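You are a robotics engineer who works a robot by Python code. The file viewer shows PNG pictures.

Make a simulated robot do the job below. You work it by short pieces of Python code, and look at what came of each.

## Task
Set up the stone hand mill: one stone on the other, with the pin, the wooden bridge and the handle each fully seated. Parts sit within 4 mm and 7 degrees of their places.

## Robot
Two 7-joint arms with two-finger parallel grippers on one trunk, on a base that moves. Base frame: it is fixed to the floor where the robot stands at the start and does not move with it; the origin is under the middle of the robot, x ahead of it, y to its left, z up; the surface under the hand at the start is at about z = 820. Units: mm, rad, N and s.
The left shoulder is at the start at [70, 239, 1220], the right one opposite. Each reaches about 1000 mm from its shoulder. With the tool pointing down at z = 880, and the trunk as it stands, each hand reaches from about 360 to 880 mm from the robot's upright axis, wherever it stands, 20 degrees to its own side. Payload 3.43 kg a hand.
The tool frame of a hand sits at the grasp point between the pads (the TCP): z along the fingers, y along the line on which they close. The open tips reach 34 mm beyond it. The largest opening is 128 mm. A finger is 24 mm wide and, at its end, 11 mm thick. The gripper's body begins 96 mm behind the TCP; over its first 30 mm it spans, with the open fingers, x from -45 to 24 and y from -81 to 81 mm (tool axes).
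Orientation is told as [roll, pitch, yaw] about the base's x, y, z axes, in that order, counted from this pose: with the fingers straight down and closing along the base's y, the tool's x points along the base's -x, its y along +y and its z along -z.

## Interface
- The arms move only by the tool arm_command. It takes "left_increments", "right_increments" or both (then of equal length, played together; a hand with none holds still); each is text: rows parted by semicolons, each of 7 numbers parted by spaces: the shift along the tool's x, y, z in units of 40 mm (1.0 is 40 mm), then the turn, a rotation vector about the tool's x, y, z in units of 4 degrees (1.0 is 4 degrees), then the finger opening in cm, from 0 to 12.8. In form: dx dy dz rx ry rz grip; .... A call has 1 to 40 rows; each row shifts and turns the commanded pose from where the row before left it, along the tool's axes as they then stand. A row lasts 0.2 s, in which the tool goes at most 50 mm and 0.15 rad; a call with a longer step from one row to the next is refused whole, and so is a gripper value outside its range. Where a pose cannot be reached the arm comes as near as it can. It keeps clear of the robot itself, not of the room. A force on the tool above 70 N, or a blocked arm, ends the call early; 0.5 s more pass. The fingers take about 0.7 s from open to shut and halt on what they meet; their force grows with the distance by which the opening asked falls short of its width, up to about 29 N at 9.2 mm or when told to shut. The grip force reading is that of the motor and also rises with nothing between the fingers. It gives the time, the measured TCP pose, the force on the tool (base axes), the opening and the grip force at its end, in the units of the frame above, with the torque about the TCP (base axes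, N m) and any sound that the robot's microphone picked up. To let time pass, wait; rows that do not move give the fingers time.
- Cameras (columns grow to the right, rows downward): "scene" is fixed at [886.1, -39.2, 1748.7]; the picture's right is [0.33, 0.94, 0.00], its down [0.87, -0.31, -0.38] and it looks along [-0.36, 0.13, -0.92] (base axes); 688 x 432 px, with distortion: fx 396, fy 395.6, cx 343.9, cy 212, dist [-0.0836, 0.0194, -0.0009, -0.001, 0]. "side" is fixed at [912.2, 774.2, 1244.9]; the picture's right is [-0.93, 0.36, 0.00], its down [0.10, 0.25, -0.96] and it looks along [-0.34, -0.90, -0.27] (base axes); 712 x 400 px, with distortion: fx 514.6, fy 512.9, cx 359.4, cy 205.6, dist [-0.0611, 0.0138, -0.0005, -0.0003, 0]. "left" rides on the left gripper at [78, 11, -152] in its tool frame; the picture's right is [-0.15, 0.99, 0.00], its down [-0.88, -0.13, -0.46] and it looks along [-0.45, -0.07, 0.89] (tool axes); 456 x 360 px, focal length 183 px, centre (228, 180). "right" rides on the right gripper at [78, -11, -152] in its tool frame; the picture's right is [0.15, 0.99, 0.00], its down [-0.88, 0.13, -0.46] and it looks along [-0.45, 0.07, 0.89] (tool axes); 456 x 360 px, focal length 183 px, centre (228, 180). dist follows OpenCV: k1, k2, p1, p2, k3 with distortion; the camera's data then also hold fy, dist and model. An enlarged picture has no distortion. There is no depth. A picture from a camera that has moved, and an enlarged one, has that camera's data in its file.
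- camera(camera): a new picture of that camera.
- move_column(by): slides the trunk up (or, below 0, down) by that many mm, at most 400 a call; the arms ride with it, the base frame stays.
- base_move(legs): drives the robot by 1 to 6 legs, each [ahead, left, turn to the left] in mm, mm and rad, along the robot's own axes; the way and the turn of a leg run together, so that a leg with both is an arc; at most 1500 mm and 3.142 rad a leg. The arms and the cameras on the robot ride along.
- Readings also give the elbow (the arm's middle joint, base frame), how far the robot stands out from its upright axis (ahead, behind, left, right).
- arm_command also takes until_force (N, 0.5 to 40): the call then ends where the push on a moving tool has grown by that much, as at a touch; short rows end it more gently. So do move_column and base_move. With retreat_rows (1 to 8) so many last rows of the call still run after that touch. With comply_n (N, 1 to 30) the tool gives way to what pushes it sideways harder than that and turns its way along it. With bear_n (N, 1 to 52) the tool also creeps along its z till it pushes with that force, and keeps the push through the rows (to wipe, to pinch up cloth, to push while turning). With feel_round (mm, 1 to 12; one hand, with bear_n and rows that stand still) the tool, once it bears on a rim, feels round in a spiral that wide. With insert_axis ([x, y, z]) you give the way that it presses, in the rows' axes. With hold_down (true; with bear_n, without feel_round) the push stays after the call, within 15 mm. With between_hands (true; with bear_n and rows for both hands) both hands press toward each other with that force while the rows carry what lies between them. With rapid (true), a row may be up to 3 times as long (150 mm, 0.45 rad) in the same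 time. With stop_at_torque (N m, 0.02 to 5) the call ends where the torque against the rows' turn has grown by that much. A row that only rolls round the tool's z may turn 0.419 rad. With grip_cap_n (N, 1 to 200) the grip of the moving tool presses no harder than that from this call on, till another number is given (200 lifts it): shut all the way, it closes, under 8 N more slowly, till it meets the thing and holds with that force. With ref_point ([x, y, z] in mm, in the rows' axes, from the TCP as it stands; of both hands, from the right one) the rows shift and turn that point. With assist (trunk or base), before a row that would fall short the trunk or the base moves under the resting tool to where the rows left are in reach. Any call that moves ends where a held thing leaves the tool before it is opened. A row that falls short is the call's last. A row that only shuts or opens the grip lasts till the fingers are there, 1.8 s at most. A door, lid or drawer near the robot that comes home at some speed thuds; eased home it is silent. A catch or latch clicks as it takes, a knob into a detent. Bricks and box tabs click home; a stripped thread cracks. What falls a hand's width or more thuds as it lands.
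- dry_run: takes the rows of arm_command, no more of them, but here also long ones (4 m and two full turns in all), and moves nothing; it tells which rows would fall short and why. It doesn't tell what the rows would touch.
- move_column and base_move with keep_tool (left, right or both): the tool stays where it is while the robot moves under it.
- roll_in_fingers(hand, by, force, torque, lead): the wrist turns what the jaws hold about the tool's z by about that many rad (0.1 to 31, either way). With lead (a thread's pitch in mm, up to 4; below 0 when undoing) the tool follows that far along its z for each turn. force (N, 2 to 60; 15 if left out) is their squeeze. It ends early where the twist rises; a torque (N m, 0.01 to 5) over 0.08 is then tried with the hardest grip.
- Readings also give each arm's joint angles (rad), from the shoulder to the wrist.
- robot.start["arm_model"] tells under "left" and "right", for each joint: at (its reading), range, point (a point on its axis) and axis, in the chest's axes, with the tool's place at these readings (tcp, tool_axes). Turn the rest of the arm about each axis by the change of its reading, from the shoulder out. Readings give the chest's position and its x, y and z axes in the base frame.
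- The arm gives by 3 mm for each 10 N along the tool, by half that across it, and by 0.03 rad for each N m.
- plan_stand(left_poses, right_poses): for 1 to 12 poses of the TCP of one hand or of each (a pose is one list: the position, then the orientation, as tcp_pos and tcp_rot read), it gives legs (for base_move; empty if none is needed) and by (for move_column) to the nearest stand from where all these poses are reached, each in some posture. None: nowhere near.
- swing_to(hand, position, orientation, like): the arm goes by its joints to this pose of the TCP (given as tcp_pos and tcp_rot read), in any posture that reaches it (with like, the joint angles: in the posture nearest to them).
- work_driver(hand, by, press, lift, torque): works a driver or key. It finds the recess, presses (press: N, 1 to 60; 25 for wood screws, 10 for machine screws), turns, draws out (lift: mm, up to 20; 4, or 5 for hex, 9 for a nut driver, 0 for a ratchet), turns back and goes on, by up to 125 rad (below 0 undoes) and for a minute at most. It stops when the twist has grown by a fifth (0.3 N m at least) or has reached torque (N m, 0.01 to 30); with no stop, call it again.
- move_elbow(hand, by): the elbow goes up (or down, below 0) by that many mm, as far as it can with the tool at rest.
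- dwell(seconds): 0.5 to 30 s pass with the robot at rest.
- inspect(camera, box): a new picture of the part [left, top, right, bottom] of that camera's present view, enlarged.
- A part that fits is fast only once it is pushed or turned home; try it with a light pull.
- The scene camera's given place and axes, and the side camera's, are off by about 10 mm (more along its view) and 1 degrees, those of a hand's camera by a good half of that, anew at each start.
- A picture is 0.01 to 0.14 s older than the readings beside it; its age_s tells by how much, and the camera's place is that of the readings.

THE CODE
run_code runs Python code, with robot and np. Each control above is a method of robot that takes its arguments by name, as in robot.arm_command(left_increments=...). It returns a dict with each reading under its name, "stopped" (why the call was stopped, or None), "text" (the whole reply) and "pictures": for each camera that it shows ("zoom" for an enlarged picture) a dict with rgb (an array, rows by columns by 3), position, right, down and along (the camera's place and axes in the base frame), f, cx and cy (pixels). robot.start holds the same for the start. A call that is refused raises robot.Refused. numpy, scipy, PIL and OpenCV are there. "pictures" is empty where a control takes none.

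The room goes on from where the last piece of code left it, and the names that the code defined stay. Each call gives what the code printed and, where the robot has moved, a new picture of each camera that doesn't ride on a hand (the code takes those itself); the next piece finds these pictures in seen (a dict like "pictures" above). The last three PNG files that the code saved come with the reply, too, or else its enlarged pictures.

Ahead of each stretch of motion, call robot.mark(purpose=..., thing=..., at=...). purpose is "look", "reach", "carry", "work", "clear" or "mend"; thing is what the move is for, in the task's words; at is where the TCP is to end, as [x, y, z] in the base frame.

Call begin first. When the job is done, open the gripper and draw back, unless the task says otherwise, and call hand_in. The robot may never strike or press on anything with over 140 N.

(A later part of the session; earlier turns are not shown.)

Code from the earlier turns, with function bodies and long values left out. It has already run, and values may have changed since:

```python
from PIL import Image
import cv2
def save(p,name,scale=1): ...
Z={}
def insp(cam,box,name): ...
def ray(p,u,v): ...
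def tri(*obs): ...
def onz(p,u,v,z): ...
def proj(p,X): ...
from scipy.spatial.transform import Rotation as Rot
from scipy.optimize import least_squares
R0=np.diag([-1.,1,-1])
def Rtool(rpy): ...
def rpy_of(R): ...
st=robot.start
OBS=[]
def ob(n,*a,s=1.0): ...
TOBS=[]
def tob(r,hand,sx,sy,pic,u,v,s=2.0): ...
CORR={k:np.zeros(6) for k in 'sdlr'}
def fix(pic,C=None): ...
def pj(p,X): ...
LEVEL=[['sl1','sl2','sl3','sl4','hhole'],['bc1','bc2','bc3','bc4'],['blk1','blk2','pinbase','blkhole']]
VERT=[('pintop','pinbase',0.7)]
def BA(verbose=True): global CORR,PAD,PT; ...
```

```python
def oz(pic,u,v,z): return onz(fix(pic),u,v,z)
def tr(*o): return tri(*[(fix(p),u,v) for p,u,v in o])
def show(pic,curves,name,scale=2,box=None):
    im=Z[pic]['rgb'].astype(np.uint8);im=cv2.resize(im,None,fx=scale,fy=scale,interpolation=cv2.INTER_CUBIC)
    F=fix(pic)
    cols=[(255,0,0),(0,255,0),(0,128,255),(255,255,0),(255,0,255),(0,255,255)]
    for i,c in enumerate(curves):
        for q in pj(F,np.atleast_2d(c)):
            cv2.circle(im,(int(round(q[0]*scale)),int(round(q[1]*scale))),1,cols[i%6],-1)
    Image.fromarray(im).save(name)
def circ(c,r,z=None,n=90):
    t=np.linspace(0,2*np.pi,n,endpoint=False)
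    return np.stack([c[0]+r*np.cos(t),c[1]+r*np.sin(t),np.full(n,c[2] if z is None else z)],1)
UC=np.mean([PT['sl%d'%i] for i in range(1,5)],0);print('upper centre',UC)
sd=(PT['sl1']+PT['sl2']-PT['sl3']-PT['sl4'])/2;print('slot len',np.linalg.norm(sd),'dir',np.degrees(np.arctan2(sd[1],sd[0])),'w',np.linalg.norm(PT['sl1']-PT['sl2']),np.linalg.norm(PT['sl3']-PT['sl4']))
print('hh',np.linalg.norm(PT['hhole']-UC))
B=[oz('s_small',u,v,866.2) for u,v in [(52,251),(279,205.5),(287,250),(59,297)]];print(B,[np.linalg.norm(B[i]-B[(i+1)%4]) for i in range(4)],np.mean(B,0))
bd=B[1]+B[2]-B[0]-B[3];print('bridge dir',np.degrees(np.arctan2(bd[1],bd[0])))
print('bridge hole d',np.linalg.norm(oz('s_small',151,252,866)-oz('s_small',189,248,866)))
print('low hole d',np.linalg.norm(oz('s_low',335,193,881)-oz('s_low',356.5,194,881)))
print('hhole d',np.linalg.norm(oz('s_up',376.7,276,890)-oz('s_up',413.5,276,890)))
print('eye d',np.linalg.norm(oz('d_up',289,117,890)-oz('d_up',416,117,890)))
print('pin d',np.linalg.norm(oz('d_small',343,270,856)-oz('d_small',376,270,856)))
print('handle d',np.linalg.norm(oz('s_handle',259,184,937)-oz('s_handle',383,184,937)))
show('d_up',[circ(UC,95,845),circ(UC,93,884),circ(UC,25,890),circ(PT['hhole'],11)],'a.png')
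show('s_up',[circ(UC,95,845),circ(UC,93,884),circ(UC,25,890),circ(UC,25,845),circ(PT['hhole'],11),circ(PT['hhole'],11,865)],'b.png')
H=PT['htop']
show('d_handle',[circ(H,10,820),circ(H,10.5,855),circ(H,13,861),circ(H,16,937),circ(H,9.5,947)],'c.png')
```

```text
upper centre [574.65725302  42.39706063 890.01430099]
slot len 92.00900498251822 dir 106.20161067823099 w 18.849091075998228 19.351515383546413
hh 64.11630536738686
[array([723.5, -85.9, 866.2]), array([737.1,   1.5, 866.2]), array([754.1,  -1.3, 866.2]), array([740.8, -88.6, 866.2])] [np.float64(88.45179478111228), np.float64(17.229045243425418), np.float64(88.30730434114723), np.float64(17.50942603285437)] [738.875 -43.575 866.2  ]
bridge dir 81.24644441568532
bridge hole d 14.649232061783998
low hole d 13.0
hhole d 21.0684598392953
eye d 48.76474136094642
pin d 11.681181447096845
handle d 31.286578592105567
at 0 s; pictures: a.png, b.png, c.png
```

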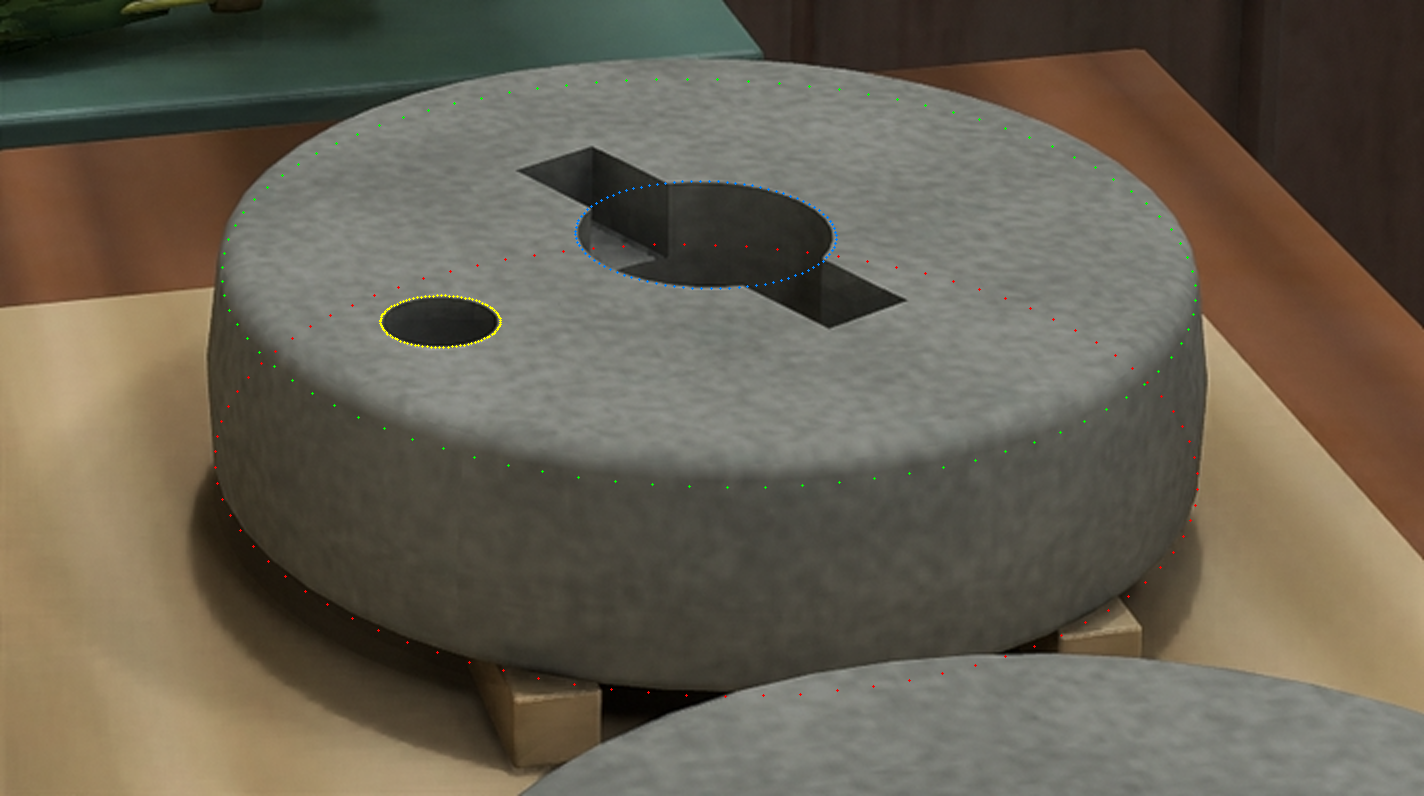

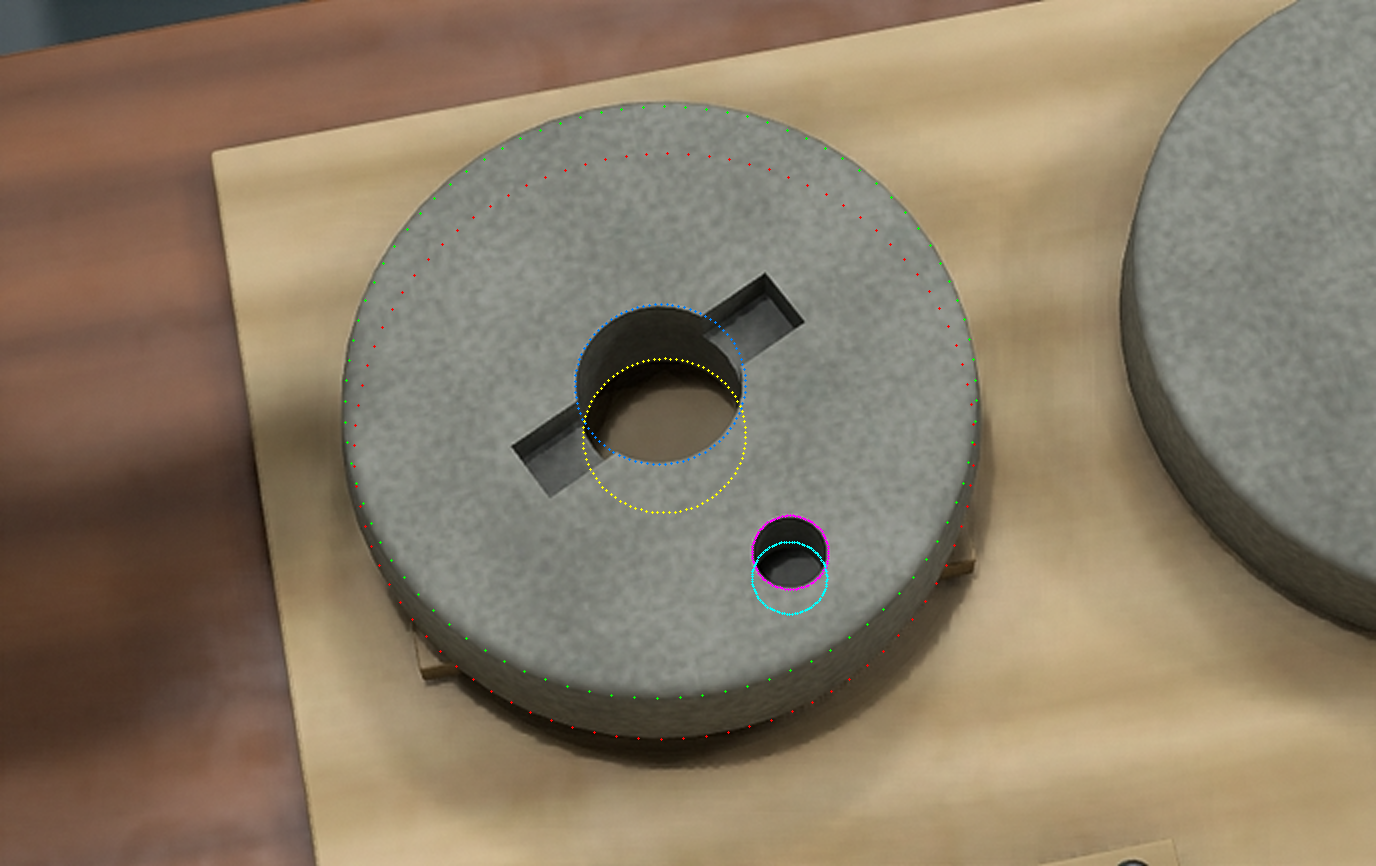

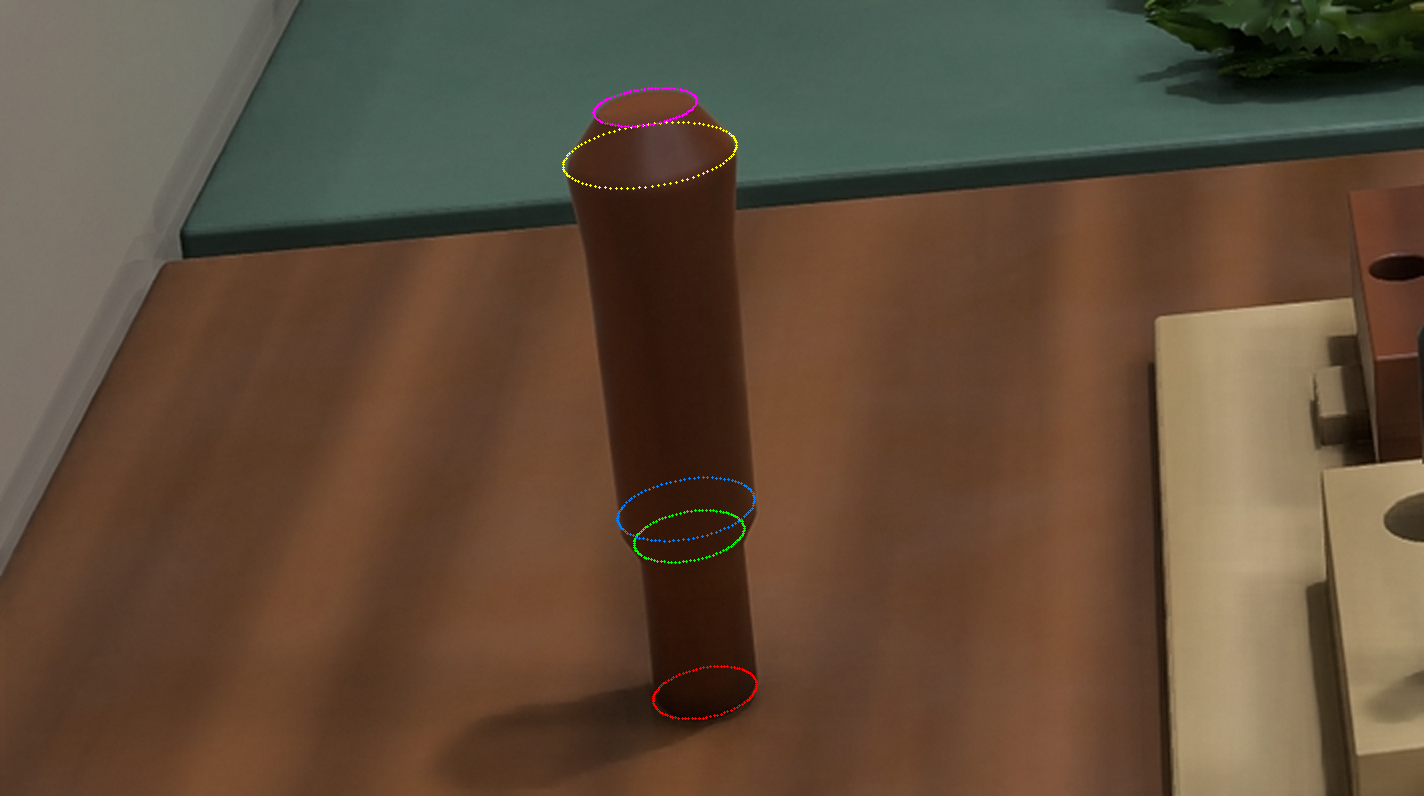

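```python
from scipy.interpolate import CubicSpline, PchipInterpolator
from scipy.spatial.transform import Slerp
last=dict(robot.start)
def pose(h,r=None):
    r=r or last
    return np.array(r[h+'_tcp_pos'],float),Rtool(r[h+'_tcp_rot'])
def RY(yaw,tilt=0):
    # yaw in deg; tilt>0 leans the fingers toward the tool's -x (away from the camera)
    return Rot.from_euler('z',yaw,degrees=True).as_matrix()@Rot.from_euler('y',-tilt,degrees=True).as_matrix()@R0
def path(p0,Ra,pts,Rb,n,turn=(0,1),ease=True,cut=30):
    P=np.array([p0]+[np.array(p,float) for p in pts])
    # polyline with rounded corners
    Q=[P[0]]
    for i in range(1,len(P)-1):
        a=P[i-1]-P[i];b=P[i+1]-P[i];la=np.linalg.norm(a);lb=np.linalg.norm(b)
        c=cut[i-1] if isinstance(cut,(list,tuple)) else cut
        A=P[i]+a/la*min(c,la*(1 if i==1 else .5));B_=P[i]+b/lb*min(c,lb*(1 if i==len(P)-2 else .5))
        for t in np.linspace(0,1,15): Q.append((1-t)**2*A+2*t*(1-t)*P[i]+t*t*B_)
    Q.append(P[-1]);Q=np.array(Q)
    s=np.r_[0,np.cumsum(np.linalg.norm(np.diff(Q,axis=0),axis=1)+1e-9)];s/=s[-1]
    t=np.arange(1,n+1)/n
    if ease:
        tt=(np.arange(n)+.5)/n;v=np.minimum(1,np.minimum(tt,1-tt)/0.28);v=np.sin(v*np.pi/2);t=np.cumsum(v)/v.sum()
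    pos=np.stack([np.interp(t,s,Q[:,k]) for k in range(3)],1)
    u=np.clip((t-turn[0])/(turn[1]-turn[0]),0,1)
    Rs=Slerp([0,1],Rot.from_matrix([Ra,Rb]))(u).as_matrix()
    return list(zip(pos,Rs))
def rows(p0,Ra,poses,g,g0=None,chk=True):
    out=[];n=len(poses)
    G=np.full(n,g) if g0 is None else np.interp(np.arange(1,n+1),[0,max(1,n*0.7)],[g0,g])
    if isinstance(g,(list,np.ndarray)): G=g
    for (p,R),gg in zip(poses,G):
        d=Ra.T@(p-p0);w=Rot.from_matrix(Ra.T@R).as_rotvec()
        if chk: assert np.linalg.norm(d)<=50 and np.linalg.norm(w)<=0.15,(np.linalg.norm(d),np.linalg.norm(w))
        out.append(' '.join('%.4f'%x for x in list(d/40)+list(np.degrees(w)/4))+' %.2f'%gg);p0,Ra=p,R
    return '; '.join(out)
def brief(r):
    print('stopped:',r['stopped'],'clock',r.get('clock'))
    for h in ['left','right']:
        print(h,r[h+'_tcp_pos'],r[h+'_tcp_rot'],'F',r[h+'_wrist_force'],'T',r[h+'_wrist_torque'],'w',r[h+'_gripper_width'],'gf',r[h+'_finger_force'],'q',r[h+'_joint angles'],'elb',r[h+'_elbow'])
def cmd(full=False,**k):
    global last
    r=robot.arm_command(**k);last=r
    if full: print(r['text'])
    else: brief(r)
    return r
def chain(h,seq,g=12.8):
    p,R=pose(h);ps=[(np.array(a,float),b) for a,b in seq]
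    return rows(p,R,ps,g,chk=False)
pin=PT['pintop'];LH=PT['lowhole']
for yaw in [-30,-60]:
  for tilt in [15,25]:
    seq=[([pin[0],pin[1],990],RY(yaw)),([pin[0],pin[1],919],RY(yaw)),([pin[0],pin[1],990],RY(yaw)),([LH[0],LH[1],985],RY(yaw)),([LH[0],LH[1],935],RY(yaw)),([LH[0],LH[1],1000],RY(yaw)),([UC[0],UC[1]+110,980],RY(-90,tilt)),([UC[0],UC[1]+92,885],RY(-90,tilt)),([UC[0],UC[1]+92,1000],RY(-90,tilt)),([LH[0],LH[1]+92,1000],RY(-90,tilt)),([LH[0],LH[1]+92,920],RY(-90,tilt))]
    print(yaw,tilt,robot.dry_run(left_increments=chain('left',seq))['text'])
for tilt in [15,25]:
    seq=[([UC[0],UC[1]-110,980],RY(90,tilt)),([UC[0],UC[1]-92,885],RY(90,tilt)),([UC[0],UC[1]-92,1000],RY(90,tilt)),([LH[0],LH[1]-92,1000],RY(90,tilt)),([LH[0],LH[1]-92,920],RY(90,tilt))]
    print(tilt,robot.dry_run(right_increments=chain('right',seq))['text'])
```

```text
-30 15 left hand would fall short: row 7, 8, 9, 10, 11 (row 7: joint 7 at its end (1 is at the shoulder); short by 97.0 mm and 0.733 rad; another posture of the arm reaches the last pose; with assist the robot looks for a place from which the rows are in reach)
-30 25 left hand would fall short: row 7, 8, 9, 10, 11 (row 7: joint 7 at its end (1 is at the shoulder); short by 98.0 mm and 0.768 rad; another posture of the arm reaches the last pose; with assist the robot looks for a place from which the rows are in reach)
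-60 15 left hand would fall short: row 1, 2, 3, 4, 5, 6, 7, 8, 9, 10, 11 (row 1: joint 7 at its end (1 is at the shoulder); short by 97.0 mm and 0.279 rad; another posture of the arm reaches the last pose; with assist the robot looks for a place from which the rows are in reach)
-60 25 left hand would fall short: row 1, 2, 3, 4, 5, 6, 7, 8, 9, 10, 11 (row 1: joint 7 at its end (1 is at the shoulder); short by 97.0 mm and 0.279 rad; another posture of the arm reaches the last pose; with assist the robot looks for a place from which the rows are in reach)
15 right hand would fall short: row 1, 2, 3, 4, 5 (row 1: joint 7 at its end (1 is at the shoulder); short by 51.0 mm and 0.367 rad; another posture of the arm reaches the last pose; with assist the robot looks for a place from which the rows are in reach)
25 right hand would fall short: row 1, 2, 3, 4, 5 (row 1: joint 7 at its end (1 is at the shoulder); short by 55.0 mm and 0.384 rad; another posture of the arm reaches the last pose; with assist the robot looks for a place from which the rows are in reach)
at 0 s; pictures: scene, side
```

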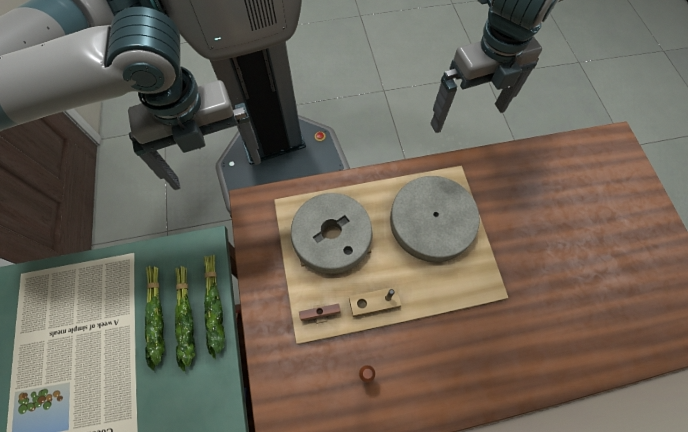

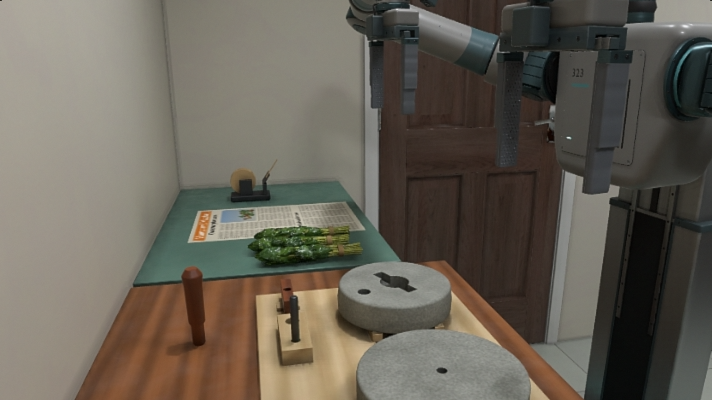

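```python
print('batten ends',oz('d_up',258,349,845),oz('d_up',300,342,845),oz('d_up',570,312,845),oz('s_up',487,280,845),oz('s_up',211,335,845),oz('r_up',119,76,845))
for tilt in [-30,-40]:
    yaw=30
    seq=[([pin[0],pin[1],990],RY(yaw)),([pin[0],pin[1],919],RY(yaw)),([pin[0],pin[1],990],RY(yaw)),([LH[0],LH[1],985],RY(yaw)),([LH[0],LH[1],935],RY(yaw)),([LH[0],LH[1],1000],RY(yaw)),([UC[0],UC[1]+120,960],RY(90,tilt)),([UC[0],UC[1]+100,885],RY(90,tilt)),([UC[0],UC[1]+100,1000],RY(90,tilt)),([LH[0],LH[1]+100,1000],RY(90,tilt)),([LH[0],LH[1]+100,920],RY(90,tilt))]
    print(RY(90,tilt).round(2))
    print(yaw,tilt,robot.dry_run(left_increments=chain('left',seq))['text'])
    seq2=[([UC[0],UC[1]-120,960],RY(-90,tilt)),([UC[0],UC[1]-100,885],RY(-90,tilt)),([UC[0],UC[1]-100,1000],RY(-90,tilt)),([LH[0],LH[1]-100,1000],RY(-90,tilt)),([LH[0],LH[1]-100,920],RY(-90,tilt))]
    print(tilt,robot.dry_run(right_increments=chain('right',seq2))['text'])
    print('both',robot.dry_run(left_increments=chain('left',seq[6:]),right_increments=chain('right',seq2))['text'])
H=PT['htop']
for h in ['left','right']:
  for yaw,tilt in [(0,0),(0,20),(0,35),(0,45),(-15,35),(15,35),(15,45)]:
    R=RY(yaw,tilt)
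    seq=[([H[0]-40,H[1],980],R),([H[0],H[1],915],R),([H[0],H[1],1040],R),([684,306,1040],R),([684,306,990],R)]
    print(h,yaw,tilt,R[:,2].round(2),robot.dry_run(**{h+'_increments':chain(h,seq)})['text'])
```

```text
batten ends [644.4 118.1 845. ] [628.9 118.9 845. ] [530.2 134.5 845. ] [644.6 116.9 845. ] [619.9 -49.9 845. ] [504.1 -36.2 845. ]
[[-0.   -1.   -0.  ]
 [-0.87  0.   -0.5 ]
 [ 0.5   0.   -0.87]]
30 -30 every row is in reach
-30 every row is in reach
both every row is in reach
[[-0.   -1.   -0.  ]
 [-0.77  0.   -0.64]
 [ 0.64  0.   -0.77]]
30 -40 every row is in reach
-40 every row is in reach
both every row is in reach
left 0 0 [ 0.  0. -1.] left hand would fall short: row 1, 2, 3, 4 (row 1: the arm is stretched; short by 66.0 mm and 0.0 rad; another posture of the arm reaches the last pose; with assist the robot looks for a place from which the rows are in reach)
left 0 20 [ 0.34  0.   -0.94] left hand would fall short: row 2, 3 (row 2: the arm is stretched; short by 26.0 mm and 0.0 rad; another posture of the arm reaches the last pose; with assist the robot looks for a place from which the rows are in reach)
left 0 35 [ 0.57  0.   -0.82] every row is in reach
left 0 45 [ 0.71  0.   -0.71] every row is in reach
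left -15 35 [ 0.55 -0.15 -0.82] every row is in reach
left 15 35 [ 0.55  0.15 -0.82] every row is in reach
left 15 45 [ 0.68  0.18 -0.71] every row is in reach
right 0 0 [ 0.  0. -1.] right hand would fall short: row 1, 2, 3, 4, 5 (row 1: the arm is stretched; short by 60.0 mm and 0.0 rad; no clear posture reaches the last pose from here; it does with the base 141.0 mm ahead and 141.0 to the left; it does with the tool turned by [0.367, -0.367, 0.0] rad about the base axes; with assist the robot looks for a place from which the rows are in reach)
right 0 20 [ 0.34  0.   -0.94] right hand would fall short: row 2, 3, 4, 5 (row 2: the arm is stretched; short by 27.0 mm and 0.0 rad; no clear posture reaches the last pose from here; it does with the base 0.0 mm ahead and 100.0 to the left; it does with the tool turned by [0.489, 0.0, 0.175] rad about the base axes; with assist the robot looks for a place from which the rows are in reach)
right 0 35 [ 0.57  0.   -0.82] right hand would fall short: row 4, 5 (row 4: the arm would meet the other arm; short by 74.0 mm and 0.0 rad; no clear posture reaches the last pose from here; it does with the base 0.0 mm ahead and 100.0 to the left; it does with the tool turned by [0.436, 0.0, 0.297] rad about the base axes; with assist the robot looks for a place from which the rows are in reach)
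right 0 45 [ 0.71  0.   -0.71] right hand would fall short: row 4, 5 (row 4: the arm would meet the other arm; short by 102.0 mm and 0.0 rad; no clear posture reaches the last pose from here; it does with the base 71.0 mm ahead and 71.0 to the left; it does with the tool turned by [0.262, 0.367, 0.262] rad about the base axes; with assist the robot looks for a place from which the rows are in reach)
right -15 35 [ 0.55 -0.15 -0.82] right hand would fall short: row 4, 5 (row 4: joint 2 at its end (1 is at the shoulder); short by 96.0 mm and 0.0 rad; no clear posture reaches the last pose from here; it does with the base 71.0 mm ahead and 71.0 to the left and the trunk moved by 150.0; with assist the robot looks for a place from which the rows are in reach)
right 15 35 [ 0.55  0.15 -0.82] right hand would fall short: row 4, 5 (row 4: the arm would meet the other arm; short by 50.0 mm and 0.0 rad; the last pose is in reach with the trunk moved by 100.0 mm; with assist the robot looks for a place from which the rows are in reach)
right 15 45 [ 0.68  0.18 -0.71] right hand would fall short: row 4, 5 (row 4: the arm would meet the other arm; short by 57.0 mm and 0.0 rad; the last pose is in reach with the trunk moved by 100.0 mm; with assist the robot looks for a place from which the rows are in reach)
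at 0 s; pictures: scene, side
```

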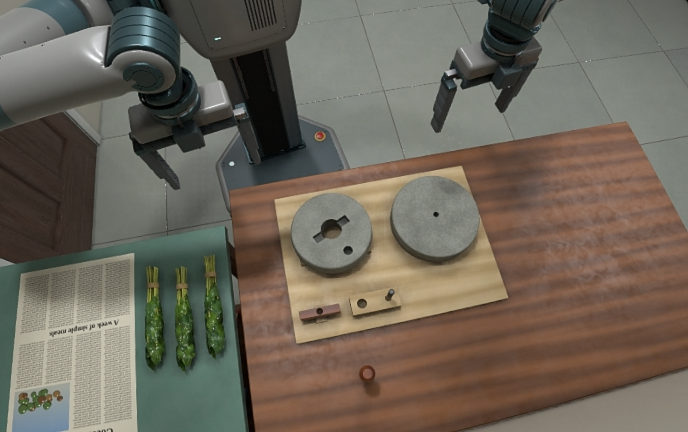

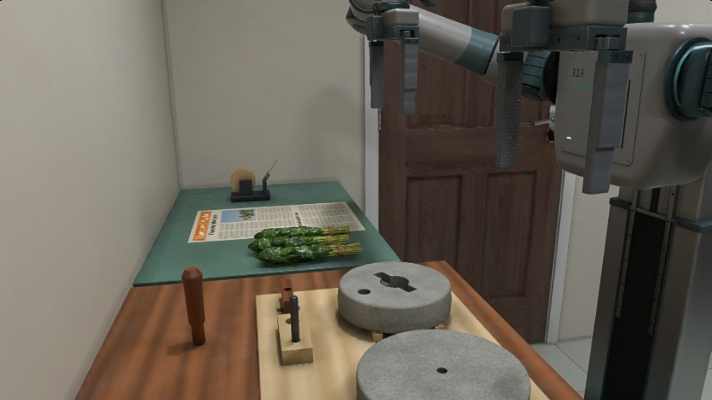

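```python
def T2(h,r=None):
    return pose(h,r)
def zoom_at(cam,X,half,name,prefix=None):
    # enlarged picture round a world point
    r=robot.camera(camera=cam);p=r['pictures'][cam]
    k={'scene':'s','side':'d','left':'l','right':'r'}[cam]
    Z[k+'_tmp']=p;q=pj(fix(k+'_tmp'),X)
    if 'dist' in p and p['dist'] is not None:
        x=(q[0]-p['cx'])/p['f'];y=(q[1]-p['cy'])/p['f'];r2=x*x+y*y;s=1+p['dist'][0]*r2+p['dist'][1]*r2*r2
        q=np.array([p['cx']+p['f']*x*s,p['cy']+p['f']*y*s])
    Hh,W=p['rgb'].shape[:2];hv=half*Hh/W
    u=np.clip(q[0],half,W-half);v=np.clip(q[1],hv,Hh-hv)
    r=robot.inspect(camera=cam,box=[int(u-half),int(v-hv),int(u+half),int(v+hv)]);Z[name]=r['pictures']['zoom'];save(Z[name],name+'.png')
    print(name,'f',Z[name]['f'],'target at',pj(fix(name),X).round(1))
    return Z[name]
Rp=RY(25)
p,R=pose('left')
goal=[pin[0],pin[1],972]
robot.mark(purpose='reach',thing='pin',at=[round(pin[0]),round(pin[1]),919])
ps=path(p,R,[[pin[0],pin[1],1020],goal],Rp,14,turn=(0,0.85),cut=45)
r=cmd(left_increments=rows(p,R,ps,4.0,g0=12.8))
r1=last
zoom_at('left',pin,55,'l_p1')
zoom_at('side',pin+[0,0,-10],75,'d_p1')
rr=robot.camera(camera='left');Z['l_full1']=rr['pictures']['left'];save(Z['l_full1'],'l_full1.png',2)
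```

```text
stopped: None clock 4.1
left [758.8, 109.8, 973.2] [-0.003, 0.003, 0.435] F [-0.6, 0.1, -0.4] T [0.01, -0.03, -0.02] w 39.7 gf 0.0 q [1.552, 0.272, -1.548, 1.049, -1.595, 1.574, -1.932] elb [492.4, 321.4, 1211.1]
right [505.3, -131.2, 1190.9] [0.0, 0.002, 0.001] F [-0.3, 0.4, -0.3] T [0.06, -0.05, 0.02] w 128.0 gf 0.1 q [1.976, 0.595, -1.503, 1.948, -1.15, 1.714, -1.745] elb [411.4, -450.2, 1365.6]
l_p1 f 758.2 target at [231.4 182.3]
d_p1 f 2391.4 target at [357.7 197.5]
at 4 s; pictures: scene, side, l_p1.png, d_p1.png, l_full1.png
```

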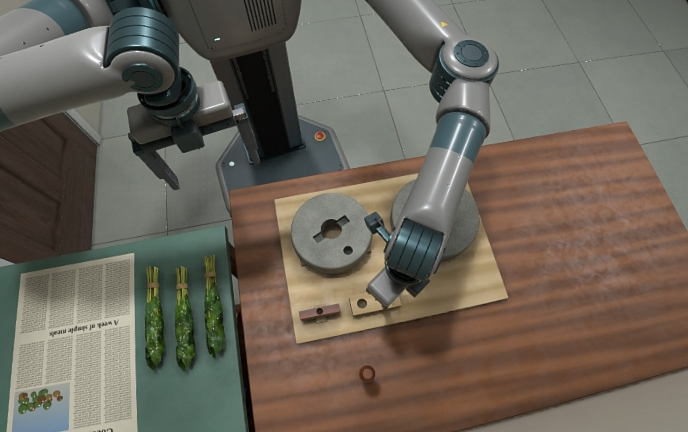

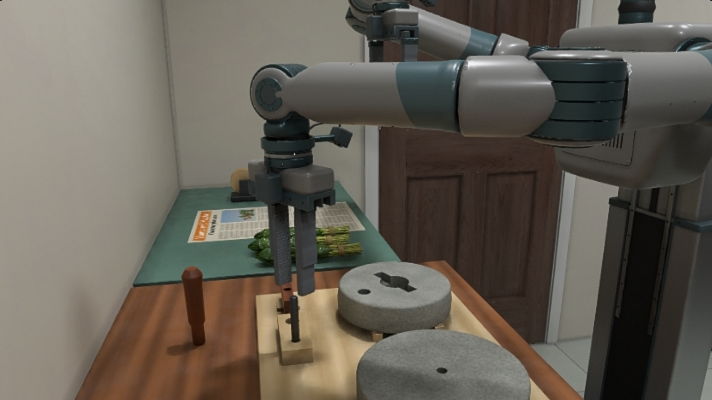

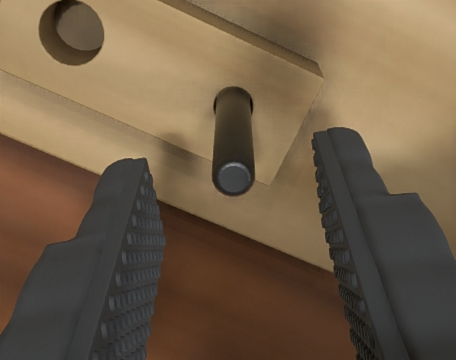

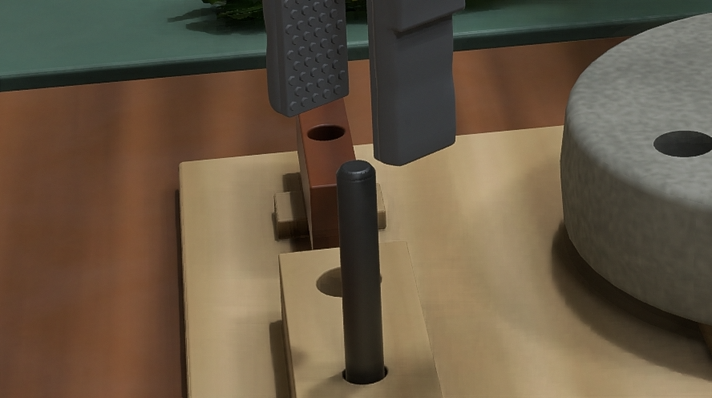

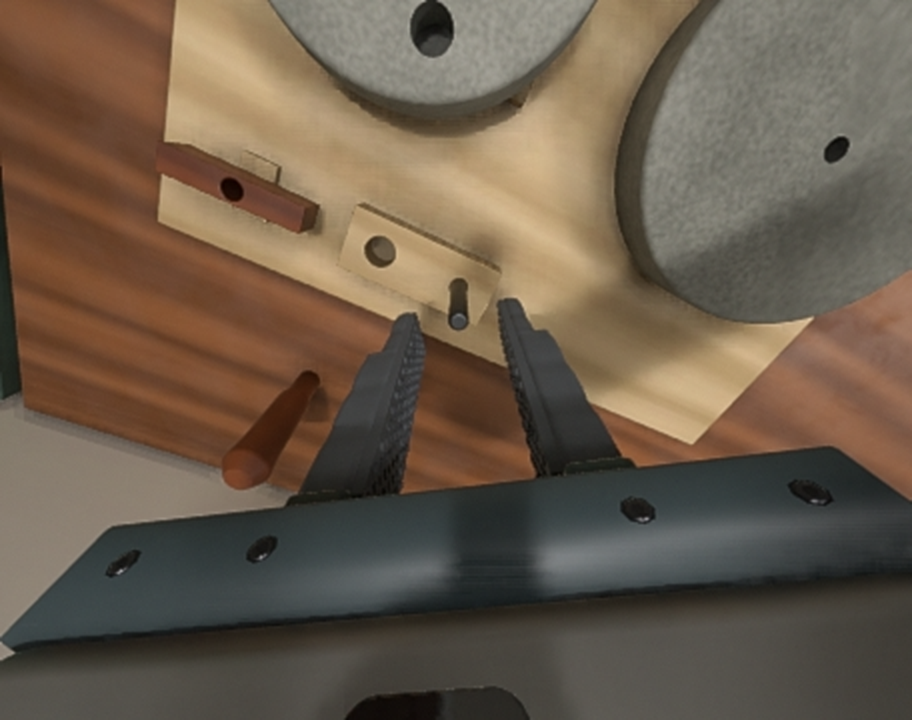

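```python
zoom_at('left',LH,38,'l_p1low')
zoom_at('left',PT['bhole'],55,'l_p1br')
zoom_at('left',PT['htop']-[0,0,40],55,'l_p1h')
print(r1['text'])
```

```text
l_p1low f 1099.4 target at [229.9 183.8]
l_p1br f 758.2 target at [228.1 182.4]
l_p1h f 758.2 target at [229.8 182.5]
clock: 4.1
left_tcp_pos: [758.8, 109.8, 973.2]
left_tcp_rot: [-0.003, 0.003, 0.435]
left_wrist_force: [-0.6, 0.1, -0.4]
left_wrist_torque: [0.01, -0.03, -0.02]
left_gripper_width: 39.7
left_finger_force: 0.0
left_joint angles: [1.552, 0.272, -1.548, 1.049, -1.595, 1.574, -1.932]
left_elbow: [492.4, 321.4, 1211.1]
right_tcp_pos: [505.3, -131.2, 1190.9]
right_tcp_rot: [0.0, 0.002, 0.001]
right_wrist_force: [-0.3, 0.4, -0.3]
right_wrist_torque: [0.06, -0.05, 0.02]
right_gripper_width: 128.0
right_finger_force: 0.1
right_joint angles: [1.976, 0.595, -1.503, 1.948, -1.15, 1.714, -1.745]
right_elbow: [411.4, -450.2, 1365.6]
left joints allow a turn about the tool's z of: [1.047, -4.887]
trunk travel left (down, up): [-700.0, 240.0]
robot x, y, heading: [-3.3, 3.8, -0.001]
stands out: [815.0, 299.0, 398.0, 522.0]
chest position: [6.7, -0.4, 1219.1]
chest axes: [[1.0, 0.0, -0.0048], [0.0, 1.0, 0.0003], [0.0048, -0.0003, 1.0]]
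at 4 s; pictures: l_p1low.png, l_p1br.png, l_p1h.png
```

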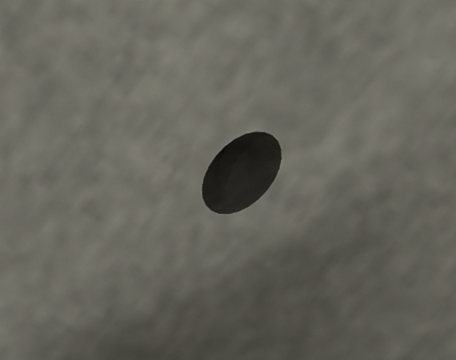

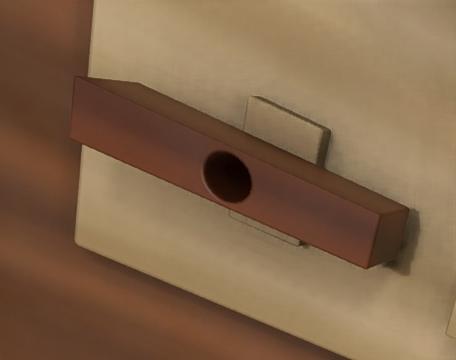

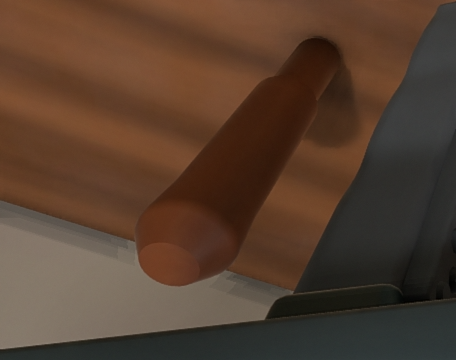

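```python
zoom_at('left',PT['hhole'],38,'l_p1hh')
zoom_at('scene',PT['bhole'],57,'s_br')
zoom_at('side',PT['bhole'],59,'d_br')
```

```text
l_p1hh f 1099.4 target at [230.8 101.8]
s_br f 2326.5 target at [348.9 215.3]
d_br f 3051.3 target at [359.2 199.6]
at 4 s; pictures: l_p1hh.png, s_br.png, d_br.png
```

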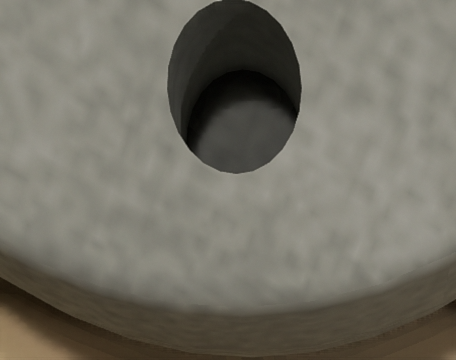

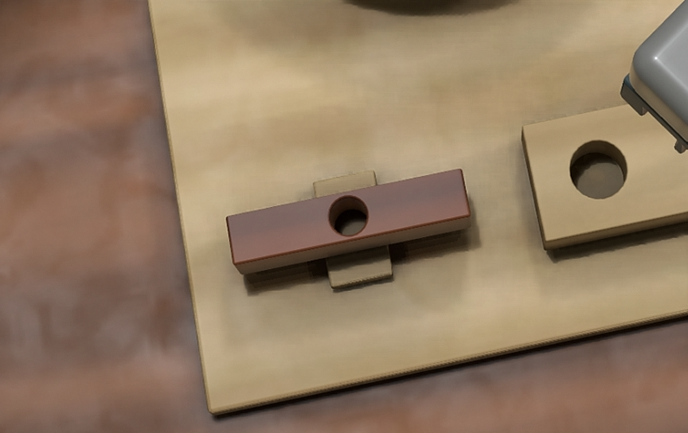

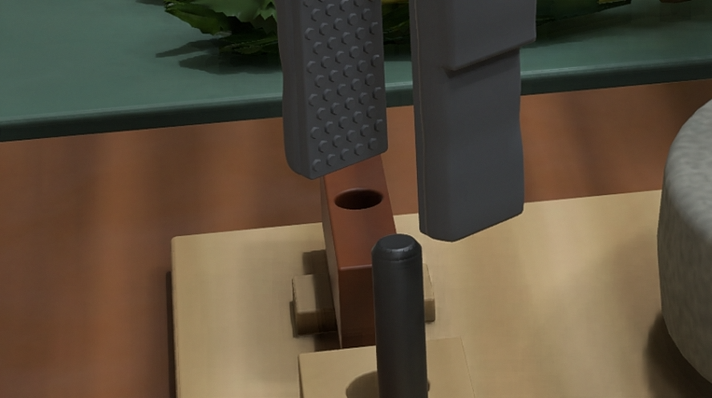

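```python
ob('lowhole',('l_p1low',242,172.5),s=1.5)
ob('hhole',('l_p1hh',234,86),s=2.5)
ob('pintop',('l_p1',233.5,178),('d_p1',355.5,166.5))
ob('pinbase',('l_p1',234,104),('d_p1',365,374.5),s=1.5)
ob('blkhole',('l_p1',71.5,33))
ob('blk1',('l_p1',270,185),s=1.5);ob('blk2',('l_p1',324,77),s=1.5)
ob('bhole',('l_p1br',227,177),('s_br',348.5,215),('d_br',359,199))
ob('htop',('l_p1h',167.5,264))
ob('bc4',('l_p1br',76,244),('s_br',210,413),('d_br',172,237),s=1.5)
ob('br1',('s_br',226.5,215.5),('l_p1br',74,76),s=1.5)
ob('br2',('s_br',462,168.5),('l_p1br',381,214),s=1.5)
ob('br3',('s_br',470,215),('l_p1br',368,268),('d_br',339,267),s=1.5)
ob('br4',('s_br',234,263),('l_p1br',70,137),s=1.5)
LEVEL.append(['br1','br2','br3','br4','bhole'])
for a in [(1,-1,'l_p1',147,158),(1,1,'l_p1',314,132),(-1,-1,'d_br',311,179),(1,-1,'d_br',386,152),(-1,1,'d_br',420,232)]: tob(r1,'left',*a)
BA()
print('bridge bottom', [ (z,pj(fix('l_p1br'),np.r_[PT['br2'][:2],z]).round(1)) for z in (836,838,840,842)])
```

```text
cost 33.401276419296146 pad [11.55  0.83 34.01]
s [-1.5  3.2  6.9] [0.69 0.24 0.68]
d [ 3.6 -1.9 11.8] [ 0.21 -0.38  0.2 ]
l [-0.3  2.2  9.6] [-0.05 -0.51  0.2 ]
r [-2.9  5.9 -2.7] [-0.03  0.13  0.24]
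bc1 [426.8 -60.8 831.1] [0.8 1.  0.9]
bc2 [501.8 431.8 831.1] [0.7 1.  0.9]
bc3 [856.5 377.8 831. ] [1.4 1.3 0.9]
bc4 [ 781.8 -114.6  831. ] [0.4 0.5 0.8]
bhole [737.4 -43.3 867.2] [0.3 0.3 0.7]
blk1 [785.7 131.1 855.6] [0.4 0.4 0.8]
blk2 [742.9 137.5 855.5] [0.4 0.4 0.8]
blkhole [751.8  50.7 855.7] [0.3 0.3 0.8]
br1 [722.3 -85.5 867.2] [0.4 0.5 0.8]
br2 [735.3   2.  867.2] [0.4 0.4 0.8]
br3 [ 7.526e+02 -8.000e-01  8.672e+02] [0.3 0.4 0.8]
br4 [739.2 -88.  867.2] [0.4 0.5 0.8]
hhole [635.   60.4 890.9] [0.3 0.4 0.7]
htop [892.8   3.7 947.2] [0.3 0.4 0.7]
lowhole [621.  287.9 881.7] [0.3 0.4 0.7]
pinbase [760.6 110.  855.6] [0.3 0.4 0.7]
pintop [760.7 110.  925.9] [0.2 0.2 0.7]
sl1 [552.   83.8 890.9] [0.3 0.4 0.7]
sl2 [570.   89.  890.9] [0.3 0.4 0.7]
sl3 [577.3  -4.4 891. ] [0.3 0.4 0.7]
sl4 [595.9   1.  891. ] [0.3 0.4 0.7]
[((1, -1), 'l_f1', array([ 2.1, -1.3])), ((-1, -1), 'l_f1', array([ 0.9, -2.3])), ((-1, -1), 's_rf', array([0.8, 2.7])), ((1, -1), 's_rf', array([-1.9, -4. ])), ((-1, 1), 'd_rf', array([-3.1, -0.1])), ((1, -1), 'l_p1', array([-2.9,  0.4])), ((1, 1), 'l_p1', array([-3.1,  1.5])), ((1, -1), 'd_br', array([ 0.3, -2.3]))]
bridge bottom [(836, array([414.3, 207.1])), (838, array([412.4, 207.5])), (840, array([410.4, 207.9])), (842, array([408.4, 208.4]))]
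at 4 s; pictures: none, as the robot has not moved
```

```python
pin=PT['pintop'].copy();LH=PT['lowhole'].copy()
p,R=pose('left')
ps=path(p,R,[[pin[0],pin[1],955],[pin[0],pin[1],920]],Rp,5,cut=10)
s=rows(p,R,ps,2.6,g0=4.0)+'; 0 0 0 0 0 0 0'
r=cmd(left_increments=s)
r2=last
zoom_at('left',pin,45,'l_p2')
zoom_at('side',pin+[0,0,-30],75,'d_p2')
```

```text
stopped: None clock 6.0
left [761.5, 108.4, 920.0] [0.006, 0.0, 0.434] F [-0.1, -0.1, 0.9] T [-0.05, 0.0, -0.02] w 11.0 gf 29.1 q [1.485, 0.257, -1.573, 1.018, -1.634, 1.508, -1.944] elb [491.3, 312.3, 1184.2]
right [505.5, -131.3, 1190.8] [0.0, 0.002, 0.001] F [0.6, 0.5, 0.3] T [-0.02, 0.0, 0.02] w 128.0 gf 0.0 q [1.976, 0.595, -1.503, 1.948, -1.15, 1.714, -1.745] elb [411.4, -450.2, 1365.6]
l_p2 f 928.4 target at [233.1 183. ]
d_p2 f 2358.1 target at [360. 198.]
at 6 s; pictures: scene, side, l_p2.png, d_p2.png
```

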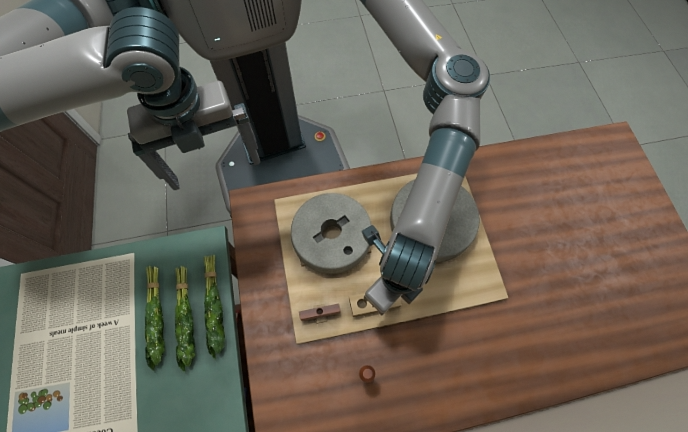

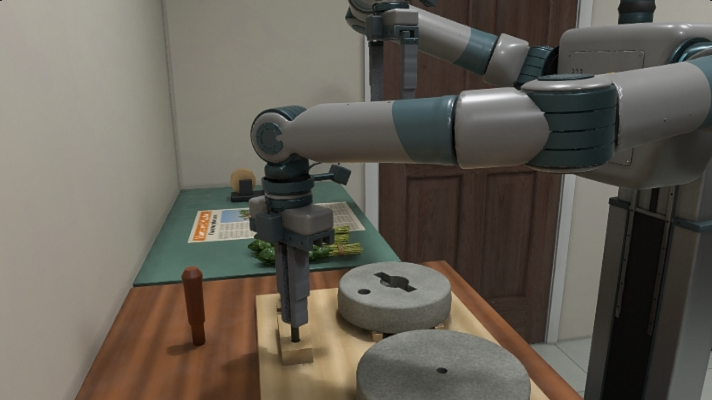

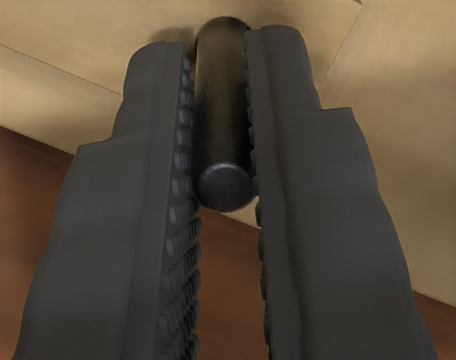

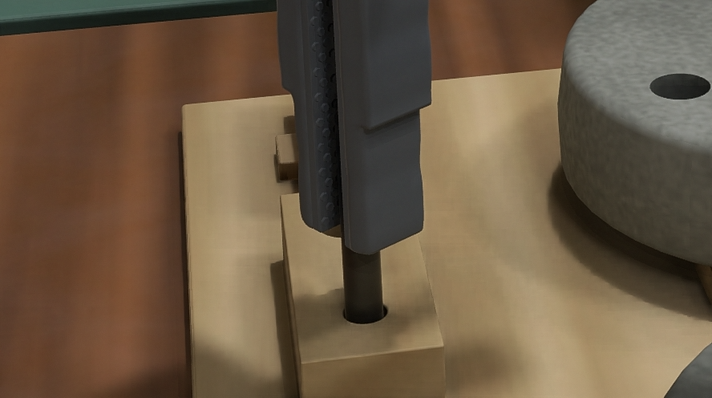

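```python
robot.mark(purpose='carry',thing='pin',at=[round(LH[0]),round(LH[1]),940])
p,R=pose('left')
ps=path(p,R,[[p[0],p[1],1005],[LH[0],LH[1],1005],[LH[0],LH[1],978]],Rp,18,turn=(0.2,0.9),cut=[40,14])
r=cmd(left_increments=rows(p,R,ps,0))
r3=last
zoom_at('left',LH+[0,0,8],38,'l_p3')
zoom_at('side',LH+[0,0,28],75,'d_p3')
```

```text
stopped: None clock 10.8
left [621.1, 287.7, 977.6] [0.002, -0.002, 0.434] F [0.2, 0.7, -0.3] T [-0.05, 0.06, 0.0] w 11.0 gf 29.4 q [1.557, 0.829, -1.56, 1.738, -1.587, 1.573, -1.798] elb [382.4, 533.9, 1213.7]
right [505.1, -130.7, 1190.6] [-0.002, 0.002, 0.001] F [0.4, -0.4, -0.4] T [-0.02, 0.02, -0.02] w 128.0 gf 0.2 q [1.977, 0.595, -1.508, 1.946, -1.15, 1.71, -1.749] elb [411.7, -452.3, 1370.1]
l_p3 f 1099.4 target at [230.4 180.3]
d_p3 f 2332.7 target at [356.9 196.6]
at 11 s; pictures: scene, side, l_p3.png, d_p3.png
```

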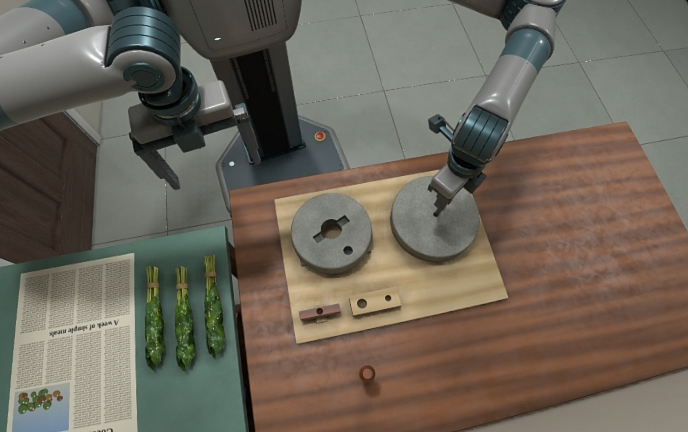

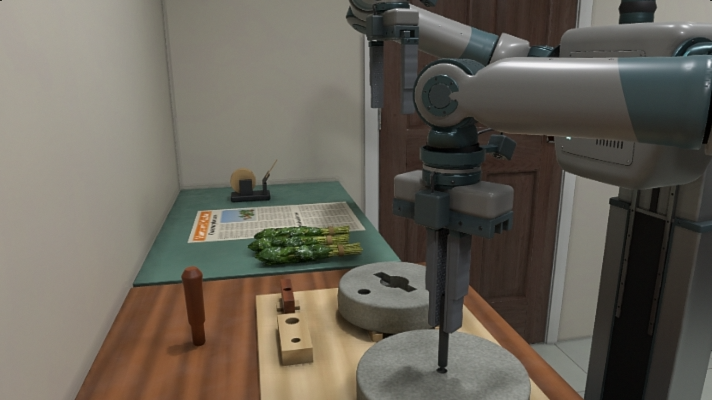

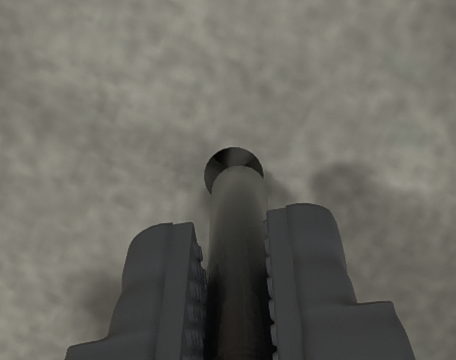

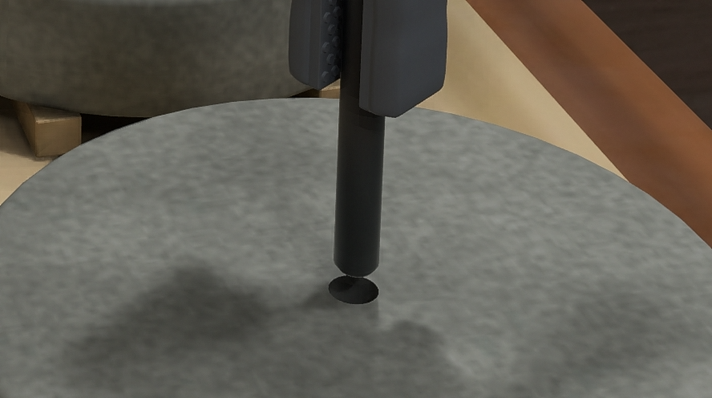

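```python
zoom_at('scene',LH+[0,0,20],57,'s_p3')
def crop(pic,u,v,h,name,k=6,gain=1.6):
    a=Z[pic]['rgb'].astype(float)[max(0,int(v-h)):int(v+h),max(0,int(u-h)):int(u+h)]
    a=np.clip(255*(a/255)**0.7*gain,0,255).astype(np.uint8)
    a=cv2.resize(a,None,fx=k,fy=k,interpolation=cv2.INTER_CUBIC)
    u0=max(0,int(u-h));v0=max(0,int(v-h))
    for x in range((u0//10+1)*10,u0+int(2*h),10):
        cv2.line(a,((x-u0)*k,0),((x-u0)*k,8),(255,255,0),1);cv2.putText(a,str(x),((x-u0)*k-12,20),0,0.38,(255,255,0),1)
    for y in range((v0//10+1)*10,v0+int(2*h),10):
        cv2.line(a,(0,(y-v0)*k),(8,(y-v0)*k),(255,255,0),1);cv2.putText(a,str(y),(10,(y-v0)*k+4),0,0.38,(255,255,0),1)
    if name: Image.fromarray(a).save(name)
    return a
a=crop('l_p3',235,185,50,None,gain=1.3);b=crop('d_p3',356,265,50,None,gain=1.3)
Image.fromarray(np.hstack([a,b])).save('a.png')
```

```text
s_p3 f 2346.4 target at [345.7 219.2]
at 11 s; pictures: s_p3.png, a.png
```

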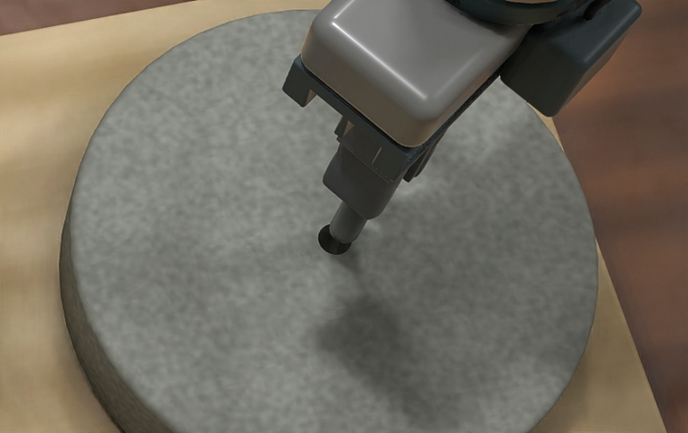

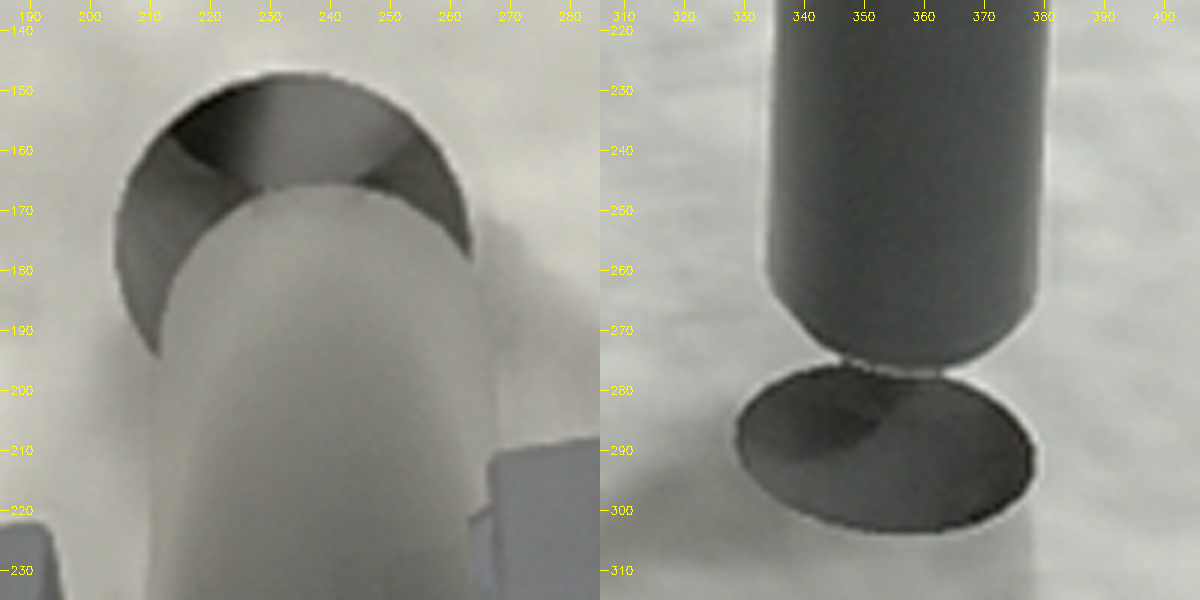

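```python
hole=tr(('l_p3',233.7,175.3),('d_p3',353.5,289.7));tip=tr(('l_p3',238.3,191),('d_p3',356.2,261.5))
print(hole,tip,tip[0]-hole[0],pose('left')[0])
print(tr(('s_p3',334.5,239),('d_p3',353.5,289.7)),tr(('s_p3',343,229),('d_p3',356.2,261.5)))
```

```text
(array([621.6, 289. , 882.6]), [0.2, 0.2]) (array([621.9, 290.1, 891.9]), [0.2, 0.2]) [0.3 1.1 9.3] [621.1 287.7 977.6]
(array([620.8, 287.9, 881.7]), [0.0, 0.0]) (array([621.1, 289.2, 891.1]), [0.0, 0.0])
at 11 s; pictures: none, as the robot has not moved
```

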